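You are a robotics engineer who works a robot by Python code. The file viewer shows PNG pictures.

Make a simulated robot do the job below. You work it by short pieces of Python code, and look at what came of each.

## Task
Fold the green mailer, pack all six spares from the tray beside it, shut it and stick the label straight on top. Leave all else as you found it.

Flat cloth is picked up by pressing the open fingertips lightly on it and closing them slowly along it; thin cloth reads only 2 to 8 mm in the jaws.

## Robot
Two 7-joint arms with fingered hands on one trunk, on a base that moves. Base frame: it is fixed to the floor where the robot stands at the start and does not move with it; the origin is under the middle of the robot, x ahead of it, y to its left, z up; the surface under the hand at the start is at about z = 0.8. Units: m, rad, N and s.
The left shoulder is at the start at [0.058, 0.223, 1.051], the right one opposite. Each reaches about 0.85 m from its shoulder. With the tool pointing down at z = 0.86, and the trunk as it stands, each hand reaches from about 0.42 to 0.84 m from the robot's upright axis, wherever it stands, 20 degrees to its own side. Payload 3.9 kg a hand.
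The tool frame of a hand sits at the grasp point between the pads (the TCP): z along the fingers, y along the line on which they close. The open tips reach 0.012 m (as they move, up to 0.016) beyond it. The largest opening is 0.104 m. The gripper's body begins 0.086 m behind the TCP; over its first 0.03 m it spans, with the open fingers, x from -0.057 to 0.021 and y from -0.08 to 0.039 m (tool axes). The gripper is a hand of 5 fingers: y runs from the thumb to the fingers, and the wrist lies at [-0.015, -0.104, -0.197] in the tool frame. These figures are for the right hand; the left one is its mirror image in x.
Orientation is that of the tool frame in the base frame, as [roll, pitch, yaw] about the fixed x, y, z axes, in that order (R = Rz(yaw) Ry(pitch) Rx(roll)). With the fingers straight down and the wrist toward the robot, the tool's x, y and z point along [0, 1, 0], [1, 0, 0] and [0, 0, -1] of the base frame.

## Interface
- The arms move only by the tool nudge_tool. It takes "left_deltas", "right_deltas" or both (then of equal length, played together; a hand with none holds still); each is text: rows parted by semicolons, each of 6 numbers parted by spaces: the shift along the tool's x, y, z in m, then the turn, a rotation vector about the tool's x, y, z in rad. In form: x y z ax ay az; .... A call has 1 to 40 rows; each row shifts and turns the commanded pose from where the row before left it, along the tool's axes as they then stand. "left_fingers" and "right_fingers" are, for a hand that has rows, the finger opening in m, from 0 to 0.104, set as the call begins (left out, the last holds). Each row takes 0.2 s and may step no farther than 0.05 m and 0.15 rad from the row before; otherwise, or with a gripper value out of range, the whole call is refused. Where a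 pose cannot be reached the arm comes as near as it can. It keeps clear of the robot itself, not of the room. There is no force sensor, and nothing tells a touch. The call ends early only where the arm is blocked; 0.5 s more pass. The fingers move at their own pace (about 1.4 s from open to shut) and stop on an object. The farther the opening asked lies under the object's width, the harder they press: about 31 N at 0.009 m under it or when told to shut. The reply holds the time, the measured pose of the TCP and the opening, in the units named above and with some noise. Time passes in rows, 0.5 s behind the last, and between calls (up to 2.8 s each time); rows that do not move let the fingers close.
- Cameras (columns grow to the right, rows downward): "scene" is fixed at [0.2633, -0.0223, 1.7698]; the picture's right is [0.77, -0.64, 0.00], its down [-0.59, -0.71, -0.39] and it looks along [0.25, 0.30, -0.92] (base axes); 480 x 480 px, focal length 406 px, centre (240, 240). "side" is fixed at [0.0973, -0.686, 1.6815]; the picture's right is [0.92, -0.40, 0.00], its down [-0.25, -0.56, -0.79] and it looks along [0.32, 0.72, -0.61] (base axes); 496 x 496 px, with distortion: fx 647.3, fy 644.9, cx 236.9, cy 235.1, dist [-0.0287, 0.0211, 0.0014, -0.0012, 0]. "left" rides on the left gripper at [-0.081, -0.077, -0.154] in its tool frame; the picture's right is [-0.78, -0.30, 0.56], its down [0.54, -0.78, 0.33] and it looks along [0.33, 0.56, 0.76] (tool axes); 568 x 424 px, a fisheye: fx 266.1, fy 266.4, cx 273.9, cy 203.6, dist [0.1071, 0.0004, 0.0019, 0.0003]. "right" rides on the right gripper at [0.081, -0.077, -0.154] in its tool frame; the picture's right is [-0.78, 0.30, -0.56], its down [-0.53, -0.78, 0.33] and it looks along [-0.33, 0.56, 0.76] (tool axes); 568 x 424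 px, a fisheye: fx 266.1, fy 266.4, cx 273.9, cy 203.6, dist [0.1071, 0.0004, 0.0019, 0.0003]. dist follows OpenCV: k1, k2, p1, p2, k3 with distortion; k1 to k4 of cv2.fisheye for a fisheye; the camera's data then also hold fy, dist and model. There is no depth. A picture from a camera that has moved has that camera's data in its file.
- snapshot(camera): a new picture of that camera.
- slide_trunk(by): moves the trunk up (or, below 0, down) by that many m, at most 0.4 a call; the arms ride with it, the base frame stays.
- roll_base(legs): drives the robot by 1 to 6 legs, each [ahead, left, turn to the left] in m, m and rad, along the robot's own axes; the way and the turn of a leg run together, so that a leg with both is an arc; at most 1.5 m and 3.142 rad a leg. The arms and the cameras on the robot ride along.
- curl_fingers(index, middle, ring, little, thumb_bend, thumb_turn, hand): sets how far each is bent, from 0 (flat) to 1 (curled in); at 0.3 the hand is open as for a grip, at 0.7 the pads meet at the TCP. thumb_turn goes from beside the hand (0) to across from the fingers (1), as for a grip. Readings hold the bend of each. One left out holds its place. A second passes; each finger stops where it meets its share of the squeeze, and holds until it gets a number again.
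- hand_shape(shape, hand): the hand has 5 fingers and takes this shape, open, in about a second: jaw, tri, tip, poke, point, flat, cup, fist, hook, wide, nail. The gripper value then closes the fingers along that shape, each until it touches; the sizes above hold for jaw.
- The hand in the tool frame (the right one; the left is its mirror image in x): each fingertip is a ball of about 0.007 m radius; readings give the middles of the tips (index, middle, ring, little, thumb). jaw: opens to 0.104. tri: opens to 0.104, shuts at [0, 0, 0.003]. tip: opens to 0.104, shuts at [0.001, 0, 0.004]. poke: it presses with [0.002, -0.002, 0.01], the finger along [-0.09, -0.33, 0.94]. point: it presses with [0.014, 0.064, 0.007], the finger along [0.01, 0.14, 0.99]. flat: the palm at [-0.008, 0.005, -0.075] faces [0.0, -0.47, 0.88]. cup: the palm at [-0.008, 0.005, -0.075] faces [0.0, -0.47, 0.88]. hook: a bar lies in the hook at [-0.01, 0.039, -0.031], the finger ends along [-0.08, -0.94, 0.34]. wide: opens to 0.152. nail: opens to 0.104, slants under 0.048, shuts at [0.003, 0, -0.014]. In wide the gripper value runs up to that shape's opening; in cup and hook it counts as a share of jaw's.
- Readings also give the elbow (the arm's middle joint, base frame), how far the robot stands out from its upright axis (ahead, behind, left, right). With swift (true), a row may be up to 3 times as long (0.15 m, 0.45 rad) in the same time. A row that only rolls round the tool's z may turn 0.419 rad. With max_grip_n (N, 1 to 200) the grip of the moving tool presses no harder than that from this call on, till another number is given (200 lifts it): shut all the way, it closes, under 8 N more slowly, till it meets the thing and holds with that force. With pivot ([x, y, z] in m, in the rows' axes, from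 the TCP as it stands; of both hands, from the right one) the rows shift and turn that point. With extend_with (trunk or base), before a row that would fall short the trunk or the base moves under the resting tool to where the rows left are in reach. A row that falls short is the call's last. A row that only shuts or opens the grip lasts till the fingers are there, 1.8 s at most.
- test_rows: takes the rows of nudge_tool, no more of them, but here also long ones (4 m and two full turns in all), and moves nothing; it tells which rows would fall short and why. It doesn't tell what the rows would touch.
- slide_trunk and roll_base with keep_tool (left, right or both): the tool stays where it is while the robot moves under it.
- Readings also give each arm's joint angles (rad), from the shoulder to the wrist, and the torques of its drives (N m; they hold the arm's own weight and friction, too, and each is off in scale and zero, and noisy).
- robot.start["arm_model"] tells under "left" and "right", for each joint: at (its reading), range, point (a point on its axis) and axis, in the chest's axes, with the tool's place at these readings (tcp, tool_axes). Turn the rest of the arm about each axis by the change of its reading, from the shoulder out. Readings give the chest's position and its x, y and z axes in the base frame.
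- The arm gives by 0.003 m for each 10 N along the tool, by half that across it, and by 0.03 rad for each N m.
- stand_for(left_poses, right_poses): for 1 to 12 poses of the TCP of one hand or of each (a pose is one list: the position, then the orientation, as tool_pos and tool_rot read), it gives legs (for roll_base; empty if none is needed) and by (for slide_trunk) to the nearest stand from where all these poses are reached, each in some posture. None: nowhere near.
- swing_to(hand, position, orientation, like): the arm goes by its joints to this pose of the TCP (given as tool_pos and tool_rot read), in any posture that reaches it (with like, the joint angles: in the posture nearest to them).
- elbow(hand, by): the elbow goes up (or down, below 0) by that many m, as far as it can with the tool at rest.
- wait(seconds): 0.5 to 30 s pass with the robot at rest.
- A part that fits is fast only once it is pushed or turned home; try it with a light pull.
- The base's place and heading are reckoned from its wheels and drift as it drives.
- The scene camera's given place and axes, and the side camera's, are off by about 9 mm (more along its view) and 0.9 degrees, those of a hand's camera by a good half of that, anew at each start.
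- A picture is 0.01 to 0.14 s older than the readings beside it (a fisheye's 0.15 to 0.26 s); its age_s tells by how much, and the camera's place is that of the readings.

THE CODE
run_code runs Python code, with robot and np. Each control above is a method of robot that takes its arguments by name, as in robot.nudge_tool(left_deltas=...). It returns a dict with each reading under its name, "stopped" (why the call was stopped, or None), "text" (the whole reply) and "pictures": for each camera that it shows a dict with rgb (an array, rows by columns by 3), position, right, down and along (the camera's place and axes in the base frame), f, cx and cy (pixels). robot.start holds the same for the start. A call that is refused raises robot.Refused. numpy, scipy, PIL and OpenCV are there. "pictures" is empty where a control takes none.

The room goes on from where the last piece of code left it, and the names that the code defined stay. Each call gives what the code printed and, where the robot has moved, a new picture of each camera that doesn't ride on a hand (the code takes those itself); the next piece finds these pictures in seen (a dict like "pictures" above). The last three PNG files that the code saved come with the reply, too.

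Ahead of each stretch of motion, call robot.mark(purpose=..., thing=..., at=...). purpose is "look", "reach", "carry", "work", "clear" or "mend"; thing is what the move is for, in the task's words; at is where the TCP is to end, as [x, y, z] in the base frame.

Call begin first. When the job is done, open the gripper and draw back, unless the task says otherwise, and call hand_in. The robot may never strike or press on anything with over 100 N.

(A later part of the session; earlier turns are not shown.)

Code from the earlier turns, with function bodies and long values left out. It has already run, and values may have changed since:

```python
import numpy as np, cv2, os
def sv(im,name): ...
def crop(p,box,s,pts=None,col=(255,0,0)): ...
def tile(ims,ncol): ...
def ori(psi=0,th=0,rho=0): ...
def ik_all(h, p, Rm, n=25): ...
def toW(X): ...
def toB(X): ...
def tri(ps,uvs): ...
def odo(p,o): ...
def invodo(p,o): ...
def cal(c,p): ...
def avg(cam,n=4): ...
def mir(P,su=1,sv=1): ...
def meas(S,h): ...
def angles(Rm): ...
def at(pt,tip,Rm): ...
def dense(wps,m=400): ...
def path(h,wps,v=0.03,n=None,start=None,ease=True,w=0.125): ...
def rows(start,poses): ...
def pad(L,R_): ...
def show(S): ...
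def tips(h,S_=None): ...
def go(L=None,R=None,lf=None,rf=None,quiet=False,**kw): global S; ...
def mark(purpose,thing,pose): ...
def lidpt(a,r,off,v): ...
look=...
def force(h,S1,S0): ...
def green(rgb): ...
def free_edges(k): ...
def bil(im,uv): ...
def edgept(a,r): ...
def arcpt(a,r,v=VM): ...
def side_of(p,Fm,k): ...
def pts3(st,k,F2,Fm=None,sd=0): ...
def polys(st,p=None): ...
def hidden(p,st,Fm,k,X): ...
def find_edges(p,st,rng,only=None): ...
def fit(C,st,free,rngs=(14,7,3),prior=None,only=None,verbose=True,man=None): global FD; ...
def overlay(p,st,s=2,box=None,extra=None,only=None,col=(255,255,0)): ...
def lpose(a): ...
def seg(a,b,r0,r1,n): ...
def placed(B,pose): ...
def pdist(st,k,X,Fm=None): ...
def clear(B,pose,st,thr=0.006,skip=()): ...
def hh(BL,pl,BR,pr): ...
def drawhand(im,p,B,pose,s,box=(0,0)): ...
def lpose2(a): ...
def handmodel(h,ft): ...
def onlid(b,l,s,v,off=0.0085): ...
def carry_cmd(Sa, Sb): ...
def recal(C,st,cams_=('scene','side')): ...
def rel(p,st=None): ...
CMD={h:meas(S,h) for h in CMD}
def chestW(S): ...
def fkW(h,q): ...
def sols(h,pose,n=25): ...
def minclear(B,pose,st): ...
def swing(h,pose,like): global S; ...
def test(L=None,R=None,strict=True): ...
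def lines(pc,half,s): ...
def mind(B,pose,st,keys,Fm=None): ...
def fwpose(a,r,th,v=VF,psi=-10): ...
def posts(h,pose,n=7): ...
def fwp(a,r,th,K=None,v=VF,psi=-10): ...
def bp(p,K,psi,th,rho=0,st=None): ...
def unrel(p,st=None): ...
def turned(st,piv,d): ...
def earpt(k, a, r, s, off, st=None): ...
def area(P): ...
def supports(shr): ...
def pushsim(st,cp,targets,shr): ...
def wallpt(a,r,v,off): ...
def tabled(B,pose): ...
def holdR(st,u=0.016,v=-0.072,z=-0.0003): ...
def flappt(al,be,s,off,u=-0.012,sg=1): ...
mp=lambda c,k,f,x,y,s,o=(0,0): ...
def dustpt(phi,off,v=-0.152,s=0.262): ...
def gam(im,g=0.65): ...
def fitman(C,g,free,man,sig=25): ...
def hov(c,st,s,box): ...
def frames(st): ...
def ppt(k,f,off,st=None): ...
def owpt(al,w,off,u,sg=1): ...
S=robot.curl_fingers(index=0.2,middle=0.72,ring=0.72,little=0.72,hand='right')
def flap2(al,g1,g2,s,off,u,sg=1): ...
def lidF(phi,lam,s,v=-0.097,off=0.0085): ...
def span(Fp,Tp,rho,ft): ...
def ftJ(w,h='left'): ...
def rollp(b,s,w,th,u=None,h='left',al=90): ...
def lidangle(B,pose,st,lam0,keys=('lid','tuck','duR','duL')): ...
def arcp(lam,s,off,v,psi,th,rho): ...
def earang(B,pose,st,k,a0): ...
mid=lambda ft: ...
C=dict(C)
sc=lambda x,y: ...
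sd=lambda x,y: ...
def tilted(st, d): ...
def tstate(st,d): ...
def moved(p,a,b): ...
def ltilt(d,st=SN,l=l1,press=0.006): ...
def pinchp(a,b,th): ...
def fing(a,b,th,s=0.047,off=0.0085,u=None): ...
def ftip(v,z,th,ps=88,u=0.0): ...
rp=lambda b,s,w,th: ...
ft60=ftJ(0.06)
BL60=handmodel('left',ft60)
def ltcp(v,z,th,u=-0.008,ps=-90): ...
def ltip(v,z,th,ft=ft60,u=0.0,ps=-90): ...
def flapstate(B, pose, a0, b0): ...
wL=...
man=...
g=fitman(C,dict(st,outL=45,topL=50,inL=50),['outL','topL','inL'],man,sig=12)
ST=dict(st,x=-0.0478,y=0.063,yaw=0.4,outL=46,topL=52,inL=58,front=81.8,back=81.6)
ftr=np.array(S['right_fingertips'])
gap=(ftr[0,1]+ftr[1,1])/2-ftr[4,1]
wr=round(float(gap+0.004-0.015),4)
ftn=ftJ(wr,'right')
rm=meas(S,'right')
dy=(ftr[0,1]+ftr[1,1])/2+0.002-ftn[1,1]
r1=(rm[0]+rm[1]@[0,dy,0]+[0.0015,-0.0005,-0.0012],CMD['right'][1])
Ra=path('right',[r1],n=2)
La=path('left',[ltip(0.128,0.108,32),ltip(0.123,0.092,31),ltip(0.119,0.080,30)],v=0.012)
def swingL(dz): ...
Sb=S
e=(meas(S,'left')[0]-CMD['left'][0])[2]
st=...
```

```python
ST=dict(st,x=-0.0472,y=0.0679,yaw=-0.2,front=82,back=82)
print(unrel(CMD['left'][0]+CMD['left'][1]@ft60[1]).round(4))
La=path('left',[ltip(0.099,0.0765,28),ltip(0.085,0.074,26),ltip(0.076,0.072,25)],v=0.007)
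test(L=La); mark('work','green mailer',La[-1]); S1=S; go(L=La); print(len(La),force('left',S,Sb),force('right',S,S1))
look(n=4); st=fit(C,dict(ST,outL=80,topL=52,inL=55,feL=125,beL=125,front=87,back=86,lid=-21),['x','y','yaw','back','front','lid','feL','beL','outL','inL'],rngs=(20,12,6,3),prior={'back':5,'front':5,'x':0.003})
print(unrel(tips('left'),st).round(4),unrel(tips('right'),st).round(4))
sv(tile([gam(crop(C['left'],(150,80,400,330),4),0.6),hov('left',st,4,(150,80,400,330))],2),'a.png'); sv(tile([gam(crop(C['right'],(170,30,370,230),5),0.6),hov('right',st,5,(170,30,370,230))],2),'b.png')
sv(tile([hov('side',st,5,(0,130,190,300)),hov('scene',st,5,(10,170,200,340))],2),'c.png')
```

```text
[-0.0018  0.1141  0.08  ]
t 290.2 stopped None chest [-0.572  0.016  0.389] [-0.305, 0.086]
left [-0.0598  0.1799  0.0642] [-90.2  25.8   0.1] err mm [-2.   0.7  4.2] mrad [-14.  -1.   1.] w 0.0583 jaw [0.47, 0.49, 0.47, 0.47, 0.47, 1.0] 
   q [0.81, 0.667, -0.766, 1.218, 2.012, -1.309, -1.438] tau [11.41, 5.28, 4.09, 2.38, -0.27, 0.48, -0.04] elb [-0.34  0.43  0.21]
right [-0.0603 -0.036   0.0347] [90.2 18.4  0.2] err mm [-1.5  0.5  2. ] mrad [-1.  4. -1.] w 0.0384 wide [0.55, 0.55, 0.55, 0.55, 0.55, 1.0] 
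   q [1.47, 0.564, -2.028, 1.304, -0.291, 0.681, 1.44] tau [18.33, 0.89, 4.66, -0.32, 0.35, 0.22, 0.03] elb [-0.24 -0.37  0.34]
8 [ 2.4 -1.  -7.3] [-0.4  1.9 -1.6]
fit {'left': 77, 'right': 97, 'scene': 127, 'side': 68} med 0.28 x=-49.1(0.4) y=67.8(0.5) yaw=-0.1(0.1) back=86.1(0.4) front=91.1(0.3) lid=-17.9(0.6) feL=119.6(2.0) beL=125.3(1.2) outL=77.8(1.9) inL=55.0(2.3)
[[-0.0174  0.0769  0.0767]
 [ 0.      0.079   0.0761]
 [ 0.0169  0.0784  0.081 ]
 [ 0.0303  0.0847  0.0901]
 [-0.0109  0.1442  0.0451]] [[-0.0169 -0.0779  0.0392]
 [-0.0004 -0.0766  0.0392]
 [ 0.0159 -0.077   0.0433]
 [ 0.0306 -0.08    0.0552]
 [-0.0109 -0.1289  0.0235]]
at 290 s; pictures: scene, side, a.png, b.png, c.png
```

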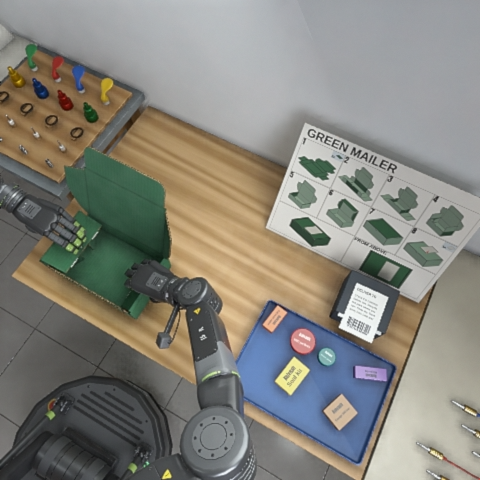

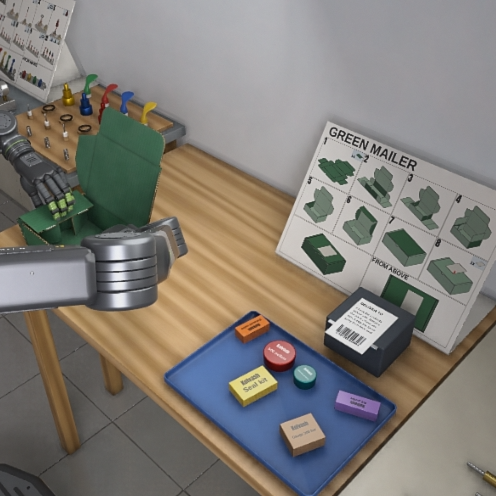

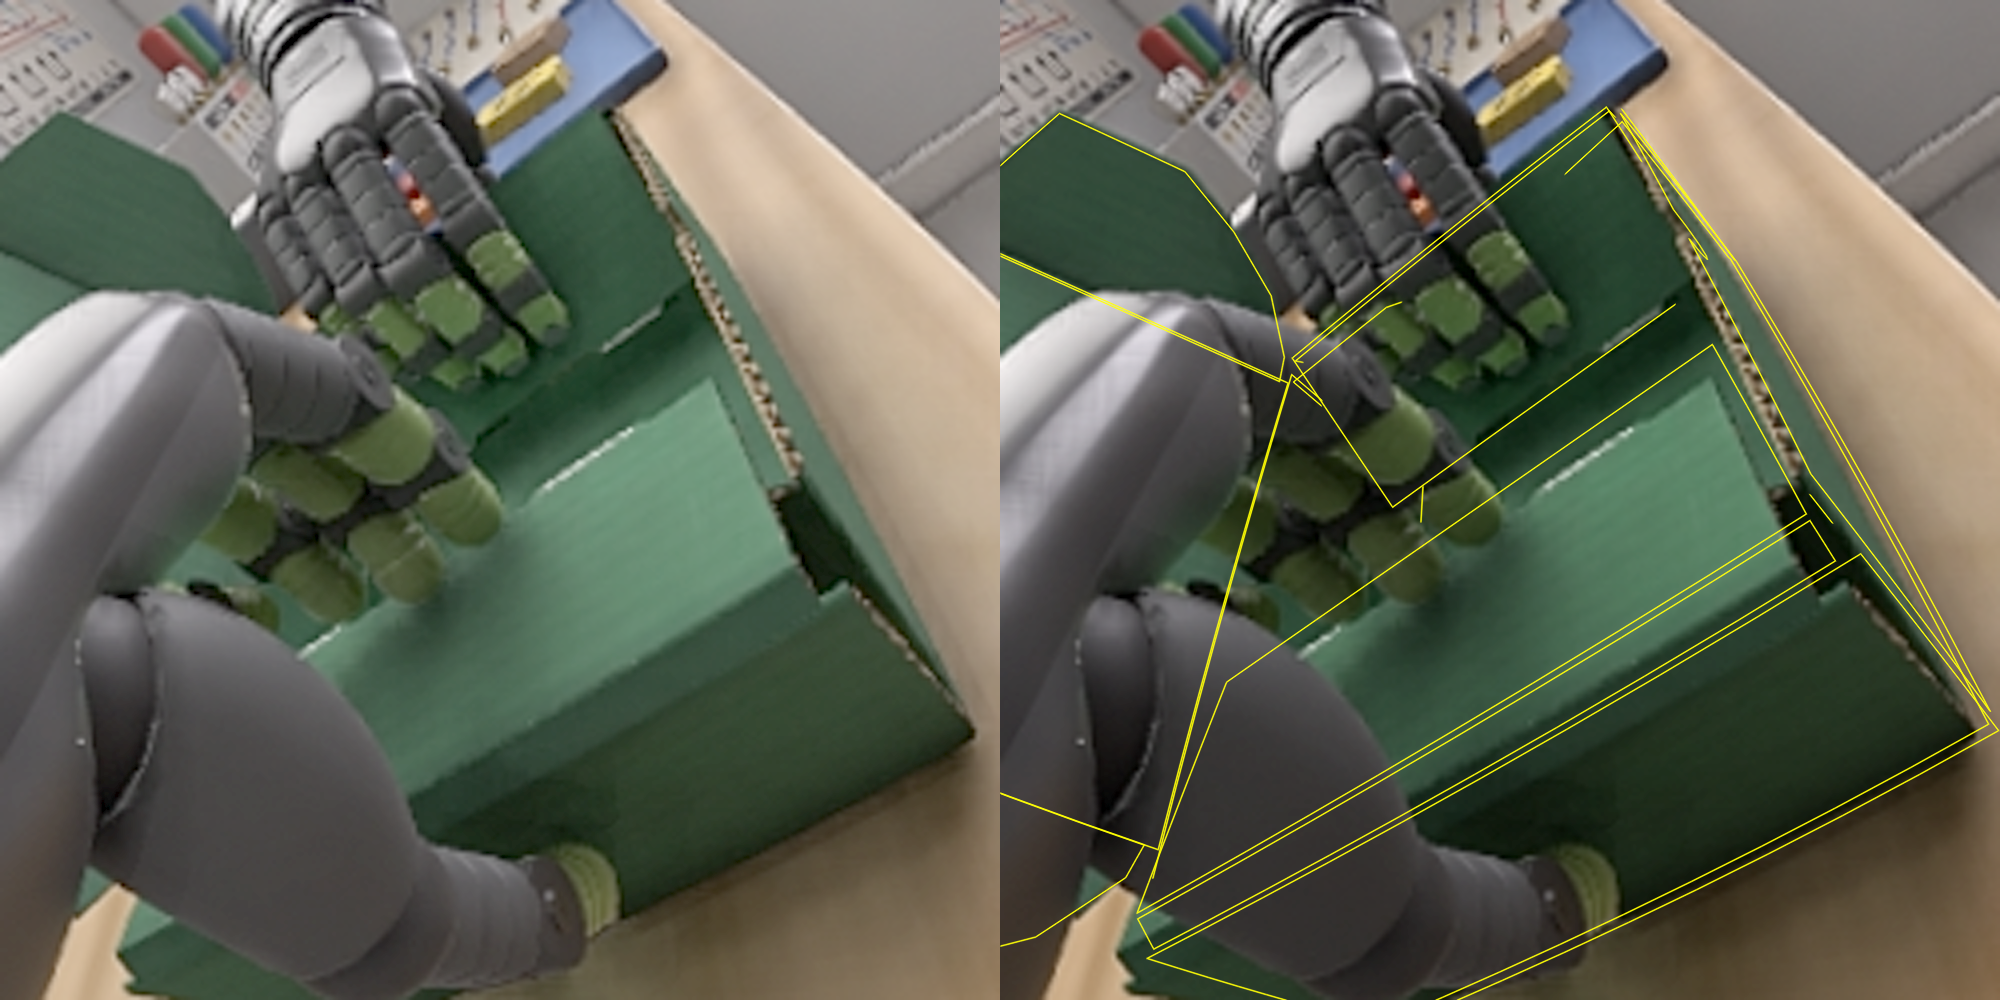

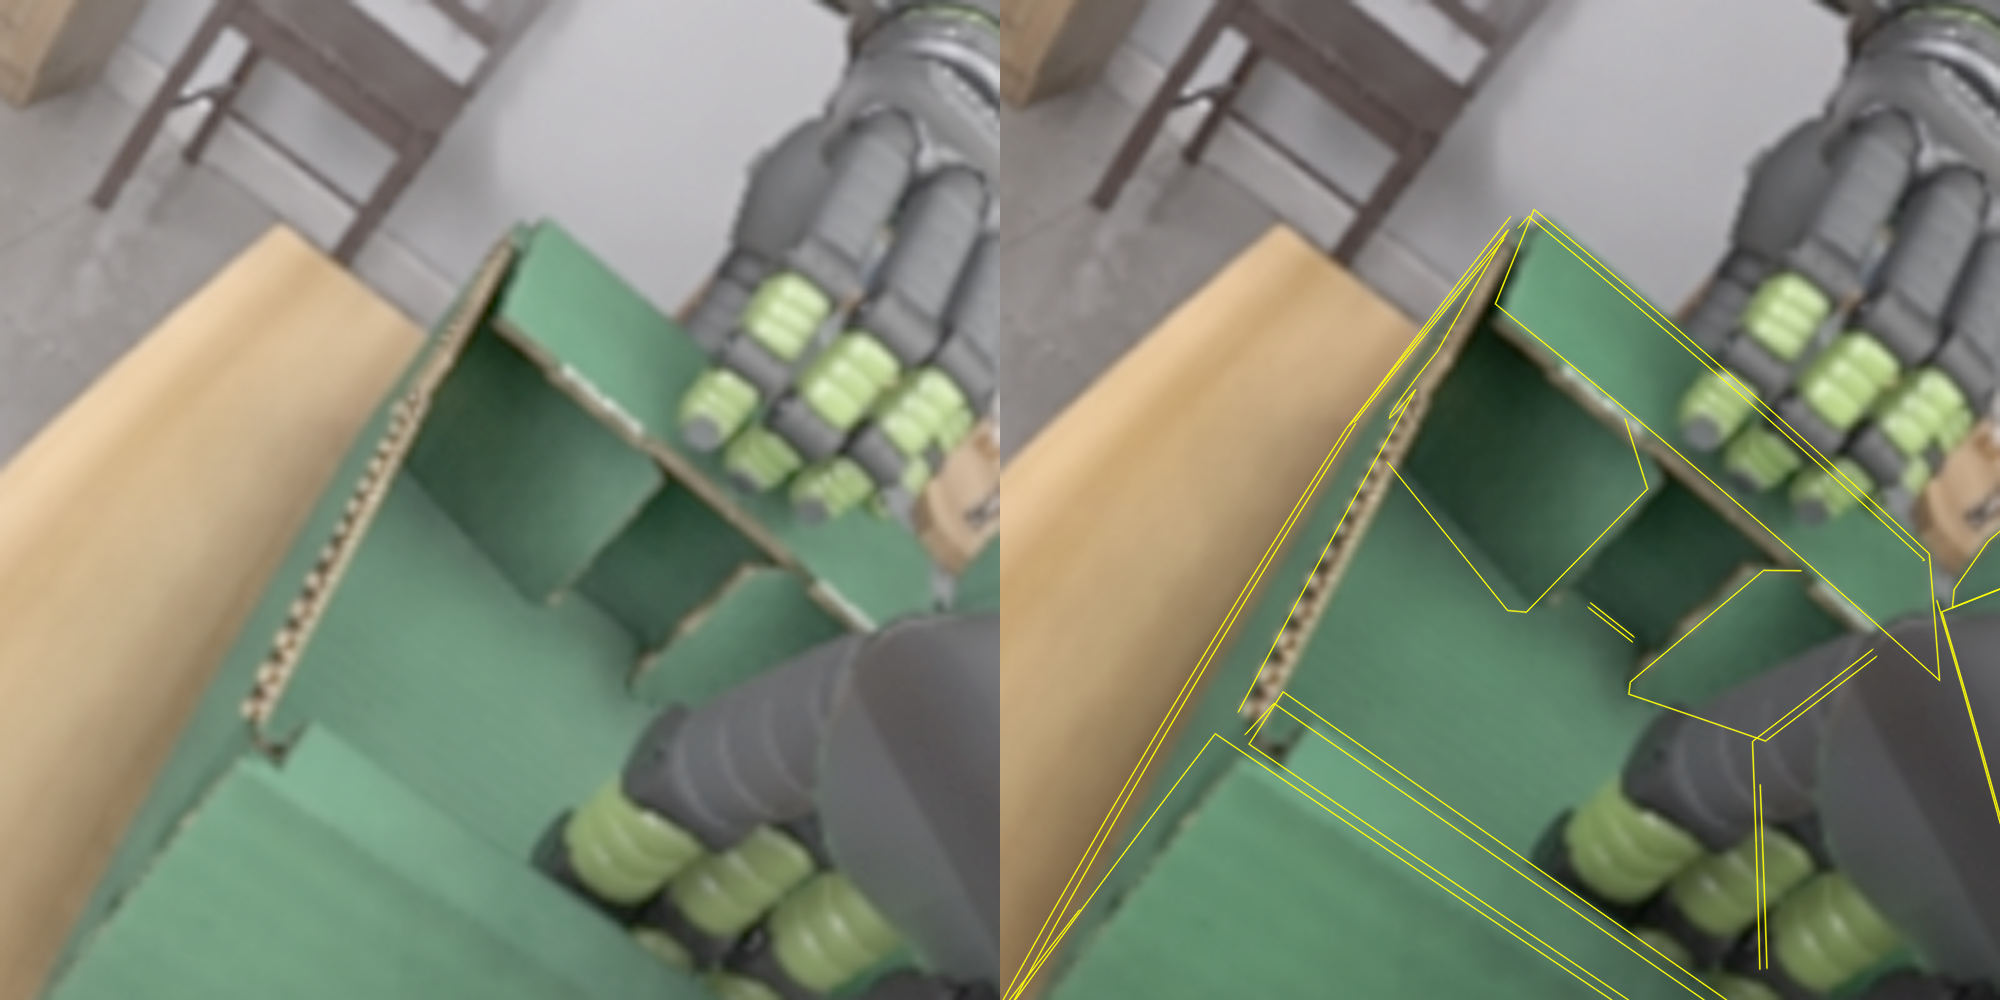

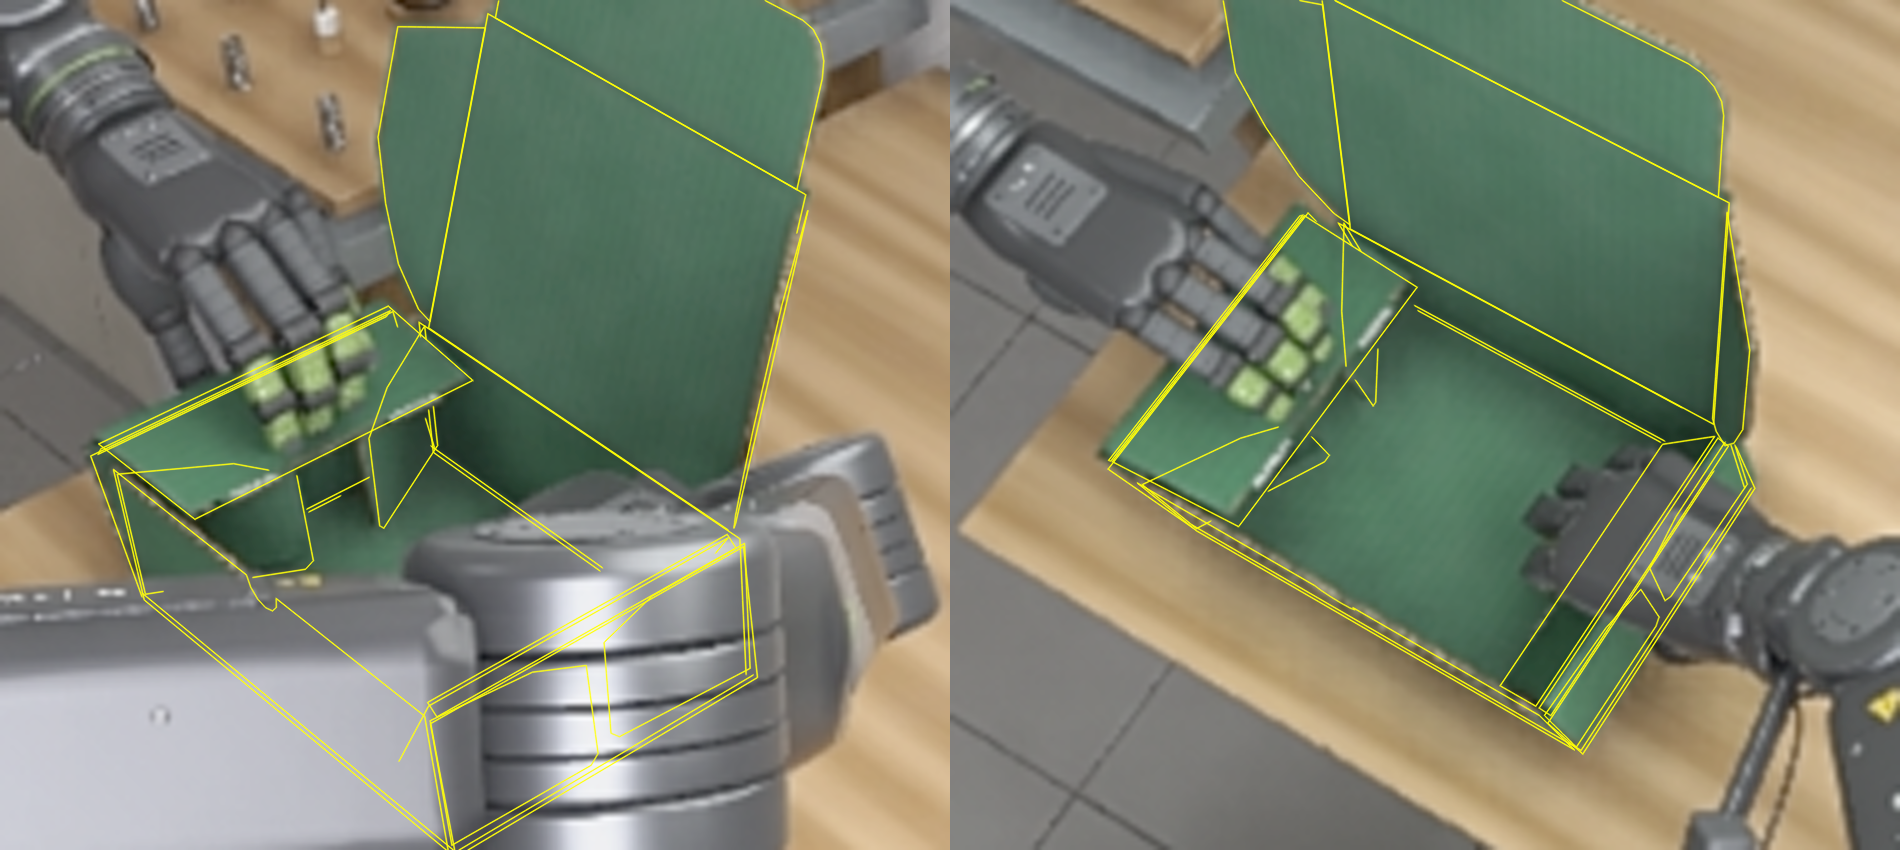

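```python
ST=dict(st,x=-0.0478,y=0.0672,yaw=-0.1,front=89,back=87.5)
up=lambda p,dz:(p[0]+[0,0,dz],p[1])
Ra=path('right',[up(rp(156,.05,.030,18.5),0.001),up(rp(164,.05,.023,18),0.002)],n=4)
pp=bp((-0.011,-0.1152,0.0255),(0,0,0.003),90,17)
Rb=path('right',[pp],n=2,start=Ra[-1])+[pp]
for p in Ra+Rb: print(unrel(p[0]).round(4))
test(R=Ra+Rb); mark('work','green mailer',pp); S1=S
go(R=Ra,rf=0.023,quiet=True,max_grip_n=12); e=meas(S,'right')[0]-CMD['right'][0]; print(e.round(4),S['right_gripper_width'],force('right',S,S1),unrel(tips('right')).round(4))
if abs(e[2])<0.0055: go(R=Rb,rf=0.0,quiet=True,max_grip_n=16)
show(S); print(S['right_fingertips'])
look(n=4); st=fit(C,dict(ST,outL=72,topR=80,inR=100,outR=90),['x','y','yaw','back','front','lid','feL','beL','outL','inL','inR'],rngs=(12,6,3),prior={'back':3,'front':3,'x':0.003})
print(unrel(tips('right'),st).round(4))
sv(tile([gam(crop(C['left'],(200,90,340,220),7),0.5),hov('left',st,7,(200,90,340,220))],2),'a.png'); sv(gam(crop(C['right'],(160,140,300,280),8),0.6),'b.png')
sv(tile([hov('side',st,5,(0,130,190,300)),hov('scene',st,5,(10,170,200,340))],2),'c.png')
```

```text
[-0.0109 -0.104   0.0304]
[-0.011  -0.1049  0.0283]
[-0.011  -0.1065  0.0266]
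[-0.011  -0.1087  0.0259]
[-0.011  -0.1124  0.0271]
[-0.011  -0.1161  0.0284]
[-0.011  -0.1161  0.0284]
[-0.001  -0.0007 -0.0006] 0.0271 [0.8 2.3 3.5] [[-0.018  -0.0914  0.0277]
 [-0.0007 -0.0907  0.0278]
 [ 0.0149 -0.0895  0.0311]
 [ 0.0303 -0.0929  0.0435]
 [-0.0111 -0.1212  0.0205]]
t 292.8 stopped None chest [-0.571  0.016  0.389] [-0.305, 0.086]
left [-0.0579  0.1792  0.0607] [-89.9  25.4  -0.1] err mm [-0.1  0.1  0.7] mrad [-7.  1.  5.] w 0.0599 jaw [0.47, 0.46, 0.47, 0.47, 0.48, 1.0] 
   q [0.808, 0.667, -0.77, 1.222, 2.009, -1.306, -1.435] tau [12.85, 5.03, 5.02, 2.87, 0.4, 0.05, -0.02] elb [-0.34  0.43  0.21]
right [-0.0606 -0.0483  0.0302] [90.1 16.9  0.2] err mm [-1.6  0.5  1.8] mrad [-1.  4.  4.] w 0.0171 wide [0.67, 0.66, 0.65, 0.65, 0.65, 1.0] 
   q [1.478, 0.578, -2.049, 1.312, -0.307, 0.677, 1.447] tau [20.04, 0.4, 5.92, -0.62, 0.88, 0.16, 0.1] elb [-0.25 -0.37  0.34]
[[0.0056, 0.0135, 0.0029], [-0.0111, 0.0132, 0.0012], [-0.0267, 0.0153, 0.001], [-0.0417, 0.0159, -0.0131], [-0.0003, -0.0069, 0.0005]]
fit {'left': 79, 'right': 93, 'scene': 138, 'side': 71} med 0.48 x=-49.7(0.4) y=71.6(0.5) yaw=-0.8(0.1) back=85.1(0.4) front=92.0(0.3) lid=-15.9(0.6) feL=128.0(1.7) beL=139.5(1.8) outL=78.6(1.8) inL=55.2(2.2) inR=108.0(0.6)
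[[-0.015  -0.1064  0.0314]
 [ 0.0017 -0.1069  0.0329]
 [ 0.0173 -0.1047  0.0336]
 [ 0.0324 -0.108   0.0472]
 [-0.0087 -0.1265  0.0277]]
at 293 s; pictures: scene, side, a.png, b.png, c.png
```

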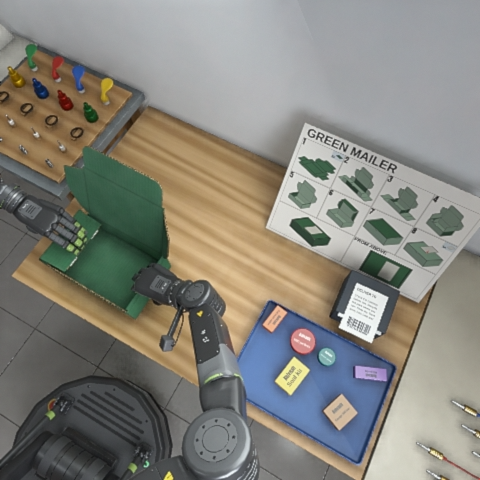

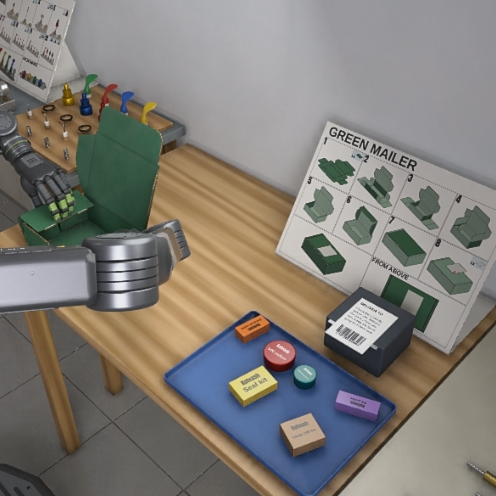

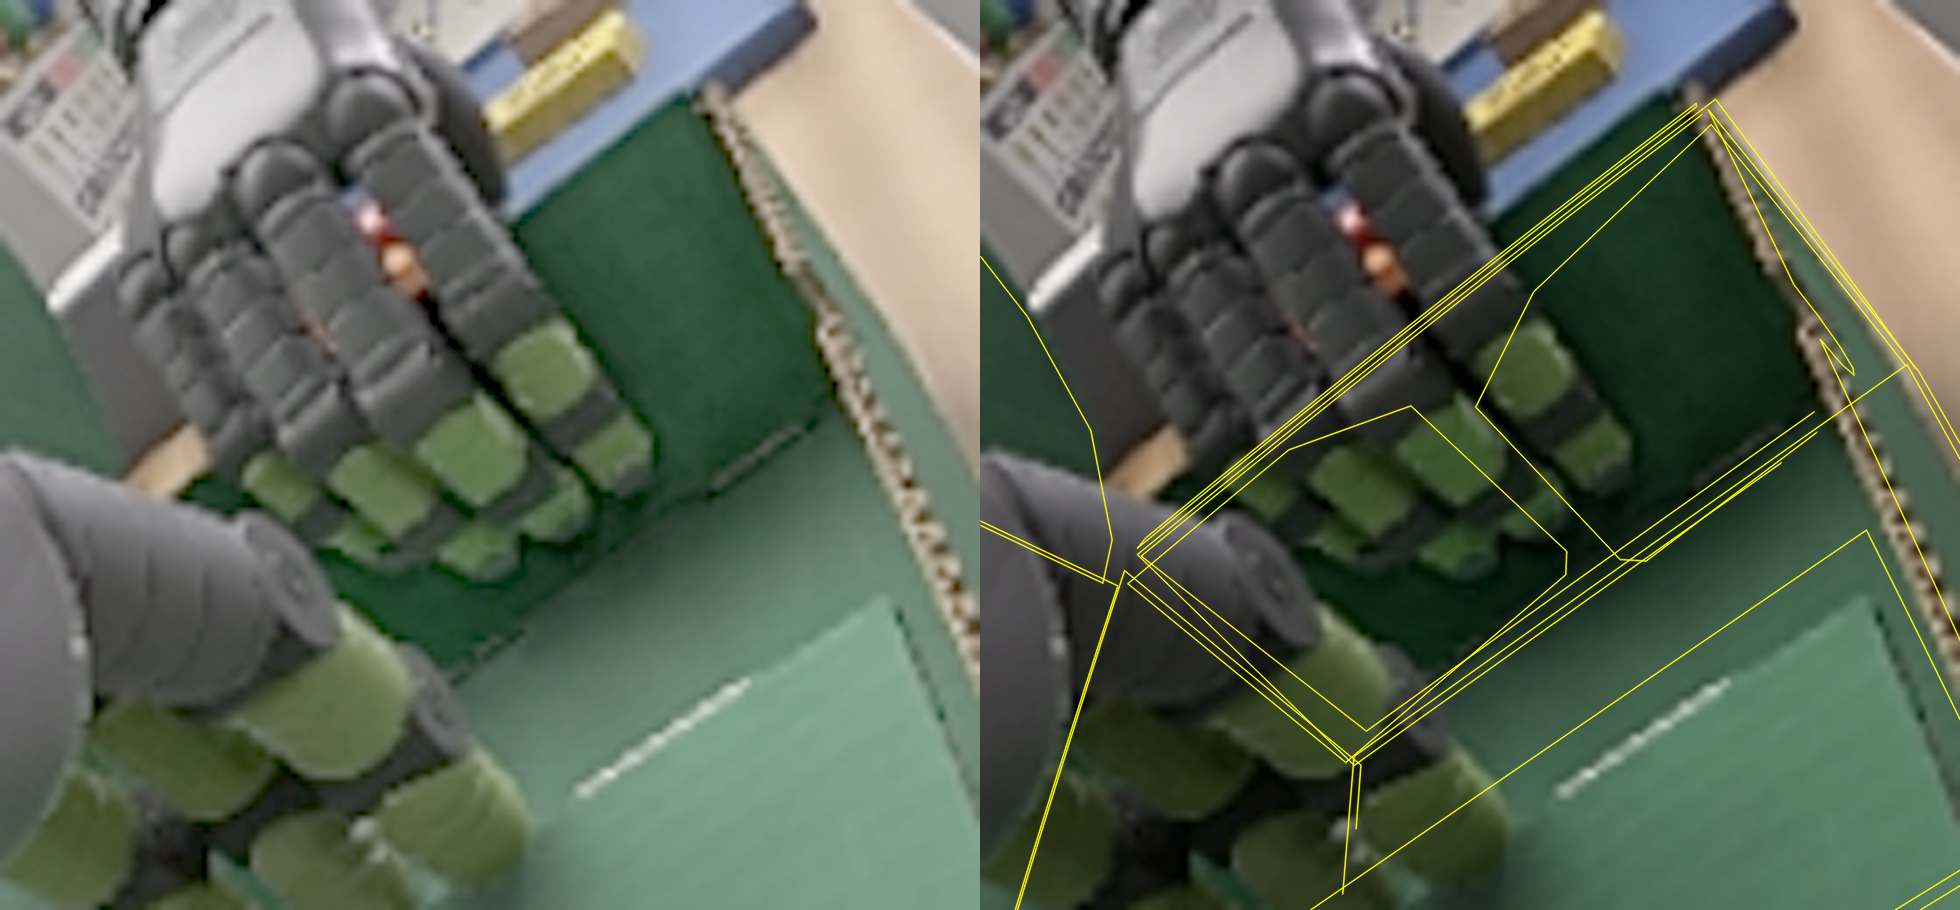

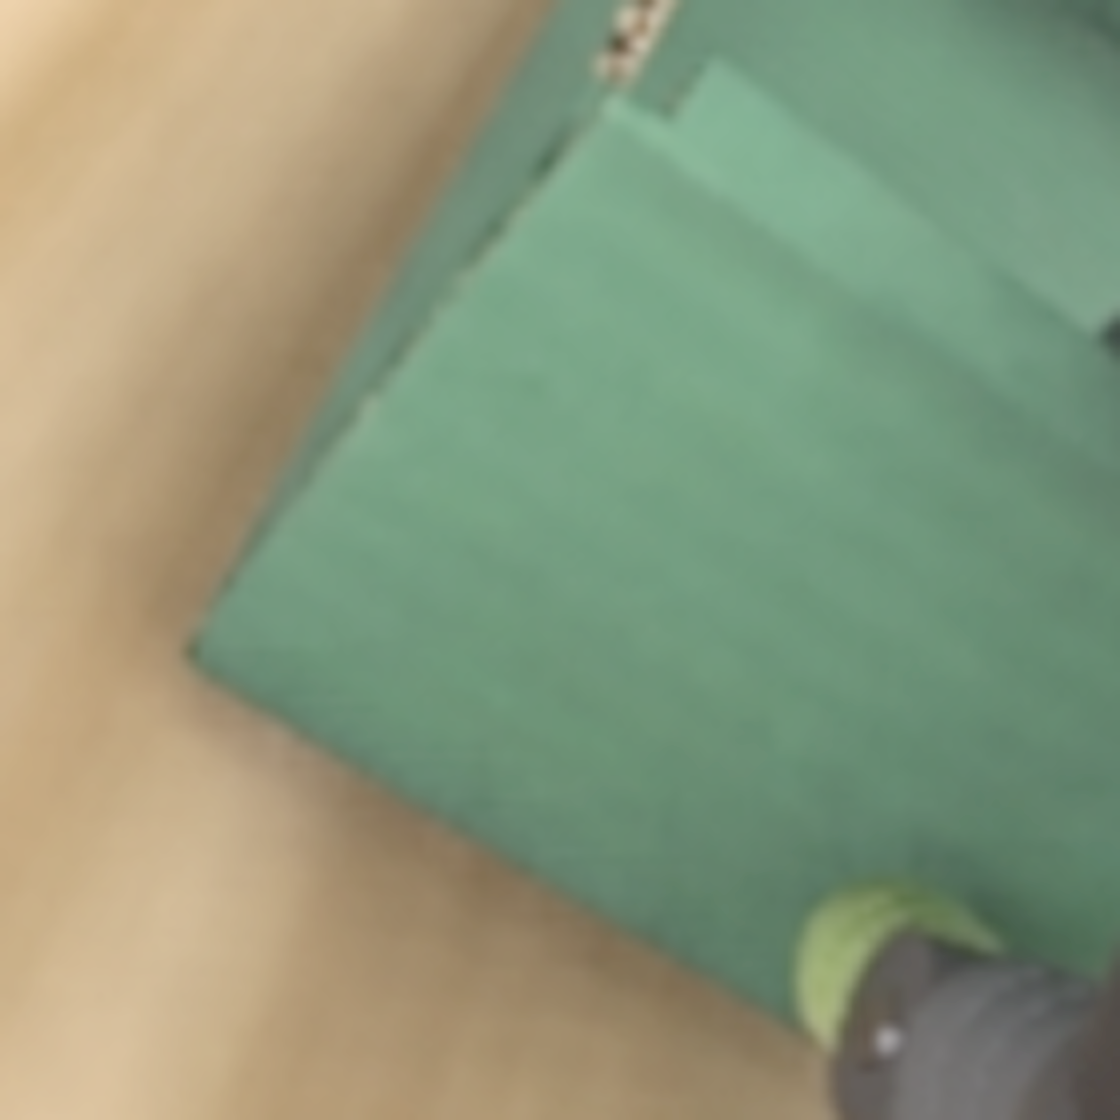

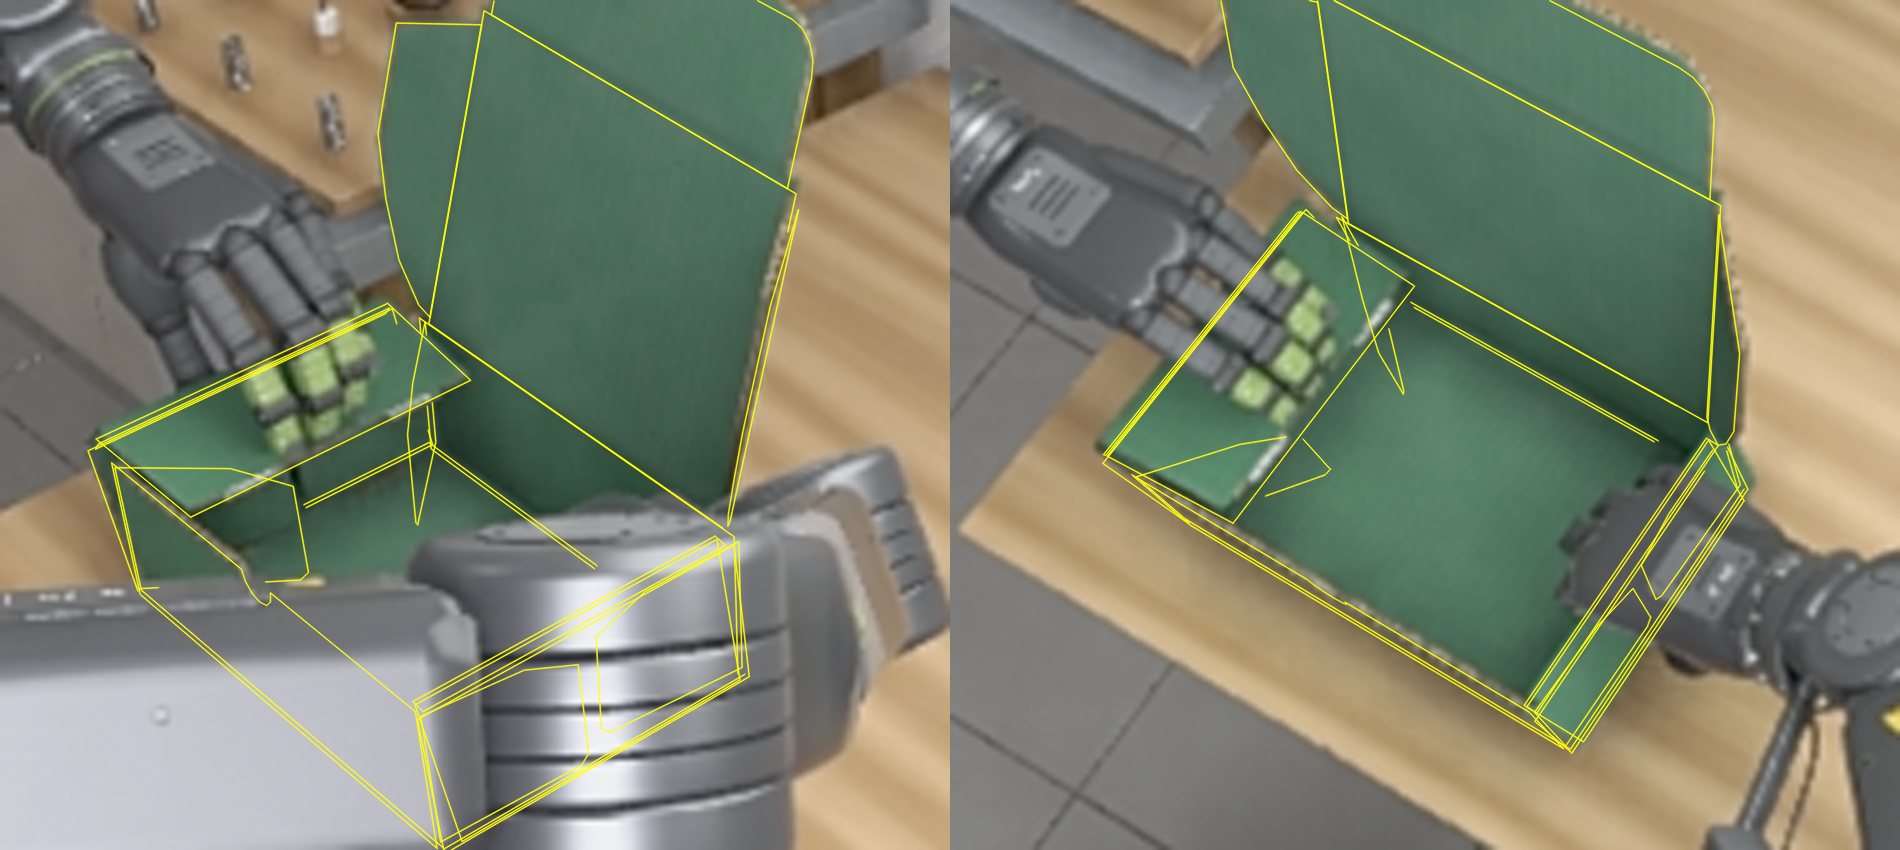

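```python
g=dict(st,x=-0.0478,y=0.069,yaw=-0.3,front=89,back=88,lid=-18.5,feL=90,beL=90,outL=72,topL=58,inL=62,inR=104,topR=78,rol=-0.8,z=0.0005)
st=fit(C,g,['x','y','yaw','z','rol','back','front','lid','outL','inL'],rngs=(10,6,3),prior={'back':3,'front':3,'x':0.003,'rol':2,'z':0.004},only=('base','front','back','lid','tuck','duL','duR','outL','inL','outR'))
ST=dict(st)
ftr=np.array(S['right_fingertips']); KR=(ftr[0]+ftr[1])/4+ftr[4]/2; rm=meas(S,'right'); pm=rm[0]+rm[1]@KR; print(KR,unrel(pm))
Ra=path('right',[at(pm+[0.001,-0.0003,-0.007],KR,ori(90,12)),at(pm+[0.001,-0.0003,-0.012],KR,ori(90,0))],n=6)
test(R=Ra); mark('work','green mailer',Ra[-1]); S1=S
go(R=Ra); print(force('right',S,S1),S['right_fingertips'])
look(n=5); st=fit(C,dict(ST,rol=0,z=-0.0012,topR=90,inR=90),['x','y','yaw','z','rol','back','front','lid','outL','inL'],rngs=(10,6,3),prior={'back':3,'front':3,'x':0.003,'rol':2,'z':0.004},only=('base','front','back','lid','tuck','duL','duR','outL','inL','outR'))
print(unrel(tips('right'),st).round(4))
sv(tile([gam(crop(C['left'],(200,90,340,220),7),0.5),hov('left',st,7,(200,90,340,220))],2),'a.png'); sv(gam(crop(C['right'],(150,80,350,280),6),0.6),'b.png')
sv(tile([hov('side',st,5,(0,130,190,300)),hov('scene',st,5,(10,170,200,340))],2),'c.png')
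```

```text
fit {'left': 81, 'right': 92, 'scene': 108, 'side': 61} med 0.24 x=-49.8(0.4) y=66.0(0.7) yaw=-0.7(0.1) z=1.2(0.5) rol=-1.5(0.1) back=85.6(0.4) front=91.6(0.3) lid=-16.9(0.6) outL=84.1(2.3) inL=41.5(2.9)
[-0.001525  0.003225  0.001275] [-0.00789053 -0.11097898  0.02991366]
t 294.4 stopped None chest [-0.572  0.016  0.389] [-0.305, 0.086]
left [-0.0579  0.1793  0.0607] [-89.9  25.5   0. ] err mm [-0.   0.2  0.7] mrad [-9.  0.  5.] w 0.0594 jaw [0.47, 0.46, 0.47, 0.47, 0.48, 1.0] 
   q [0.808, 0.665, -0.77, 1.218, 2.007, -1.306, -1.435] tau [12.52, 5.62, 4.89, 3.05, 0.32, -0.14, -0.02] elb [-0.34  0.43  0.21]
right [-0.0599 -0.048   0.024 ] [89.9  0.  -0.2] err mm [-0.3  0.3  4.8] mrad [ 1. -3. -1.] w 0.014 wide [0.69, 0.67, 0.67, 0.66, 0.66, 1.0] 
   q [1.695, 0.401, -2.321, 1.365, -0.431, 0.559, 1.747] tau [17.62, -0.69, 3.38, -1.47, -0.08, -0.46, 0.0] elb [-0.22 -0.32  0.4 ]
[ 3.2  0.3 -9.4] [[0.0062, 0.0128, 0.0028], [-0.0095, 0.0122, 0.0029], [-0.0278, 0.0131, -0.0005], [-0.0424, 0.0154, -0.0125], [0.0002, -0.0083, 0.001]]
fit {'left': 80, 'right': 67, 'scene': 104, 'side': 62} med 0.29 x=-49.5(0.5) y=67.4(0.7) yaw=-0.7(0.1) z=-1.8(0.5) rol=-0.4(0.1) back=85.6(0.5) front=92.0(0.3) lid=-16.7(0.6) outL=92.8(5.9) inL=26.6(9.2)
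[[-0.0153 -0.1029  0.0212]
 [ 0.0004 -0.1033  0.0211]
 [ 0.0187 -0.1022  0.0246]
 [ 0.0332 -0.0997  0.0366]
 [-0.0091 -0.1239  0.023 ]]
at 294 s; pictures: scene, side, a.png, b.png, c.png
```

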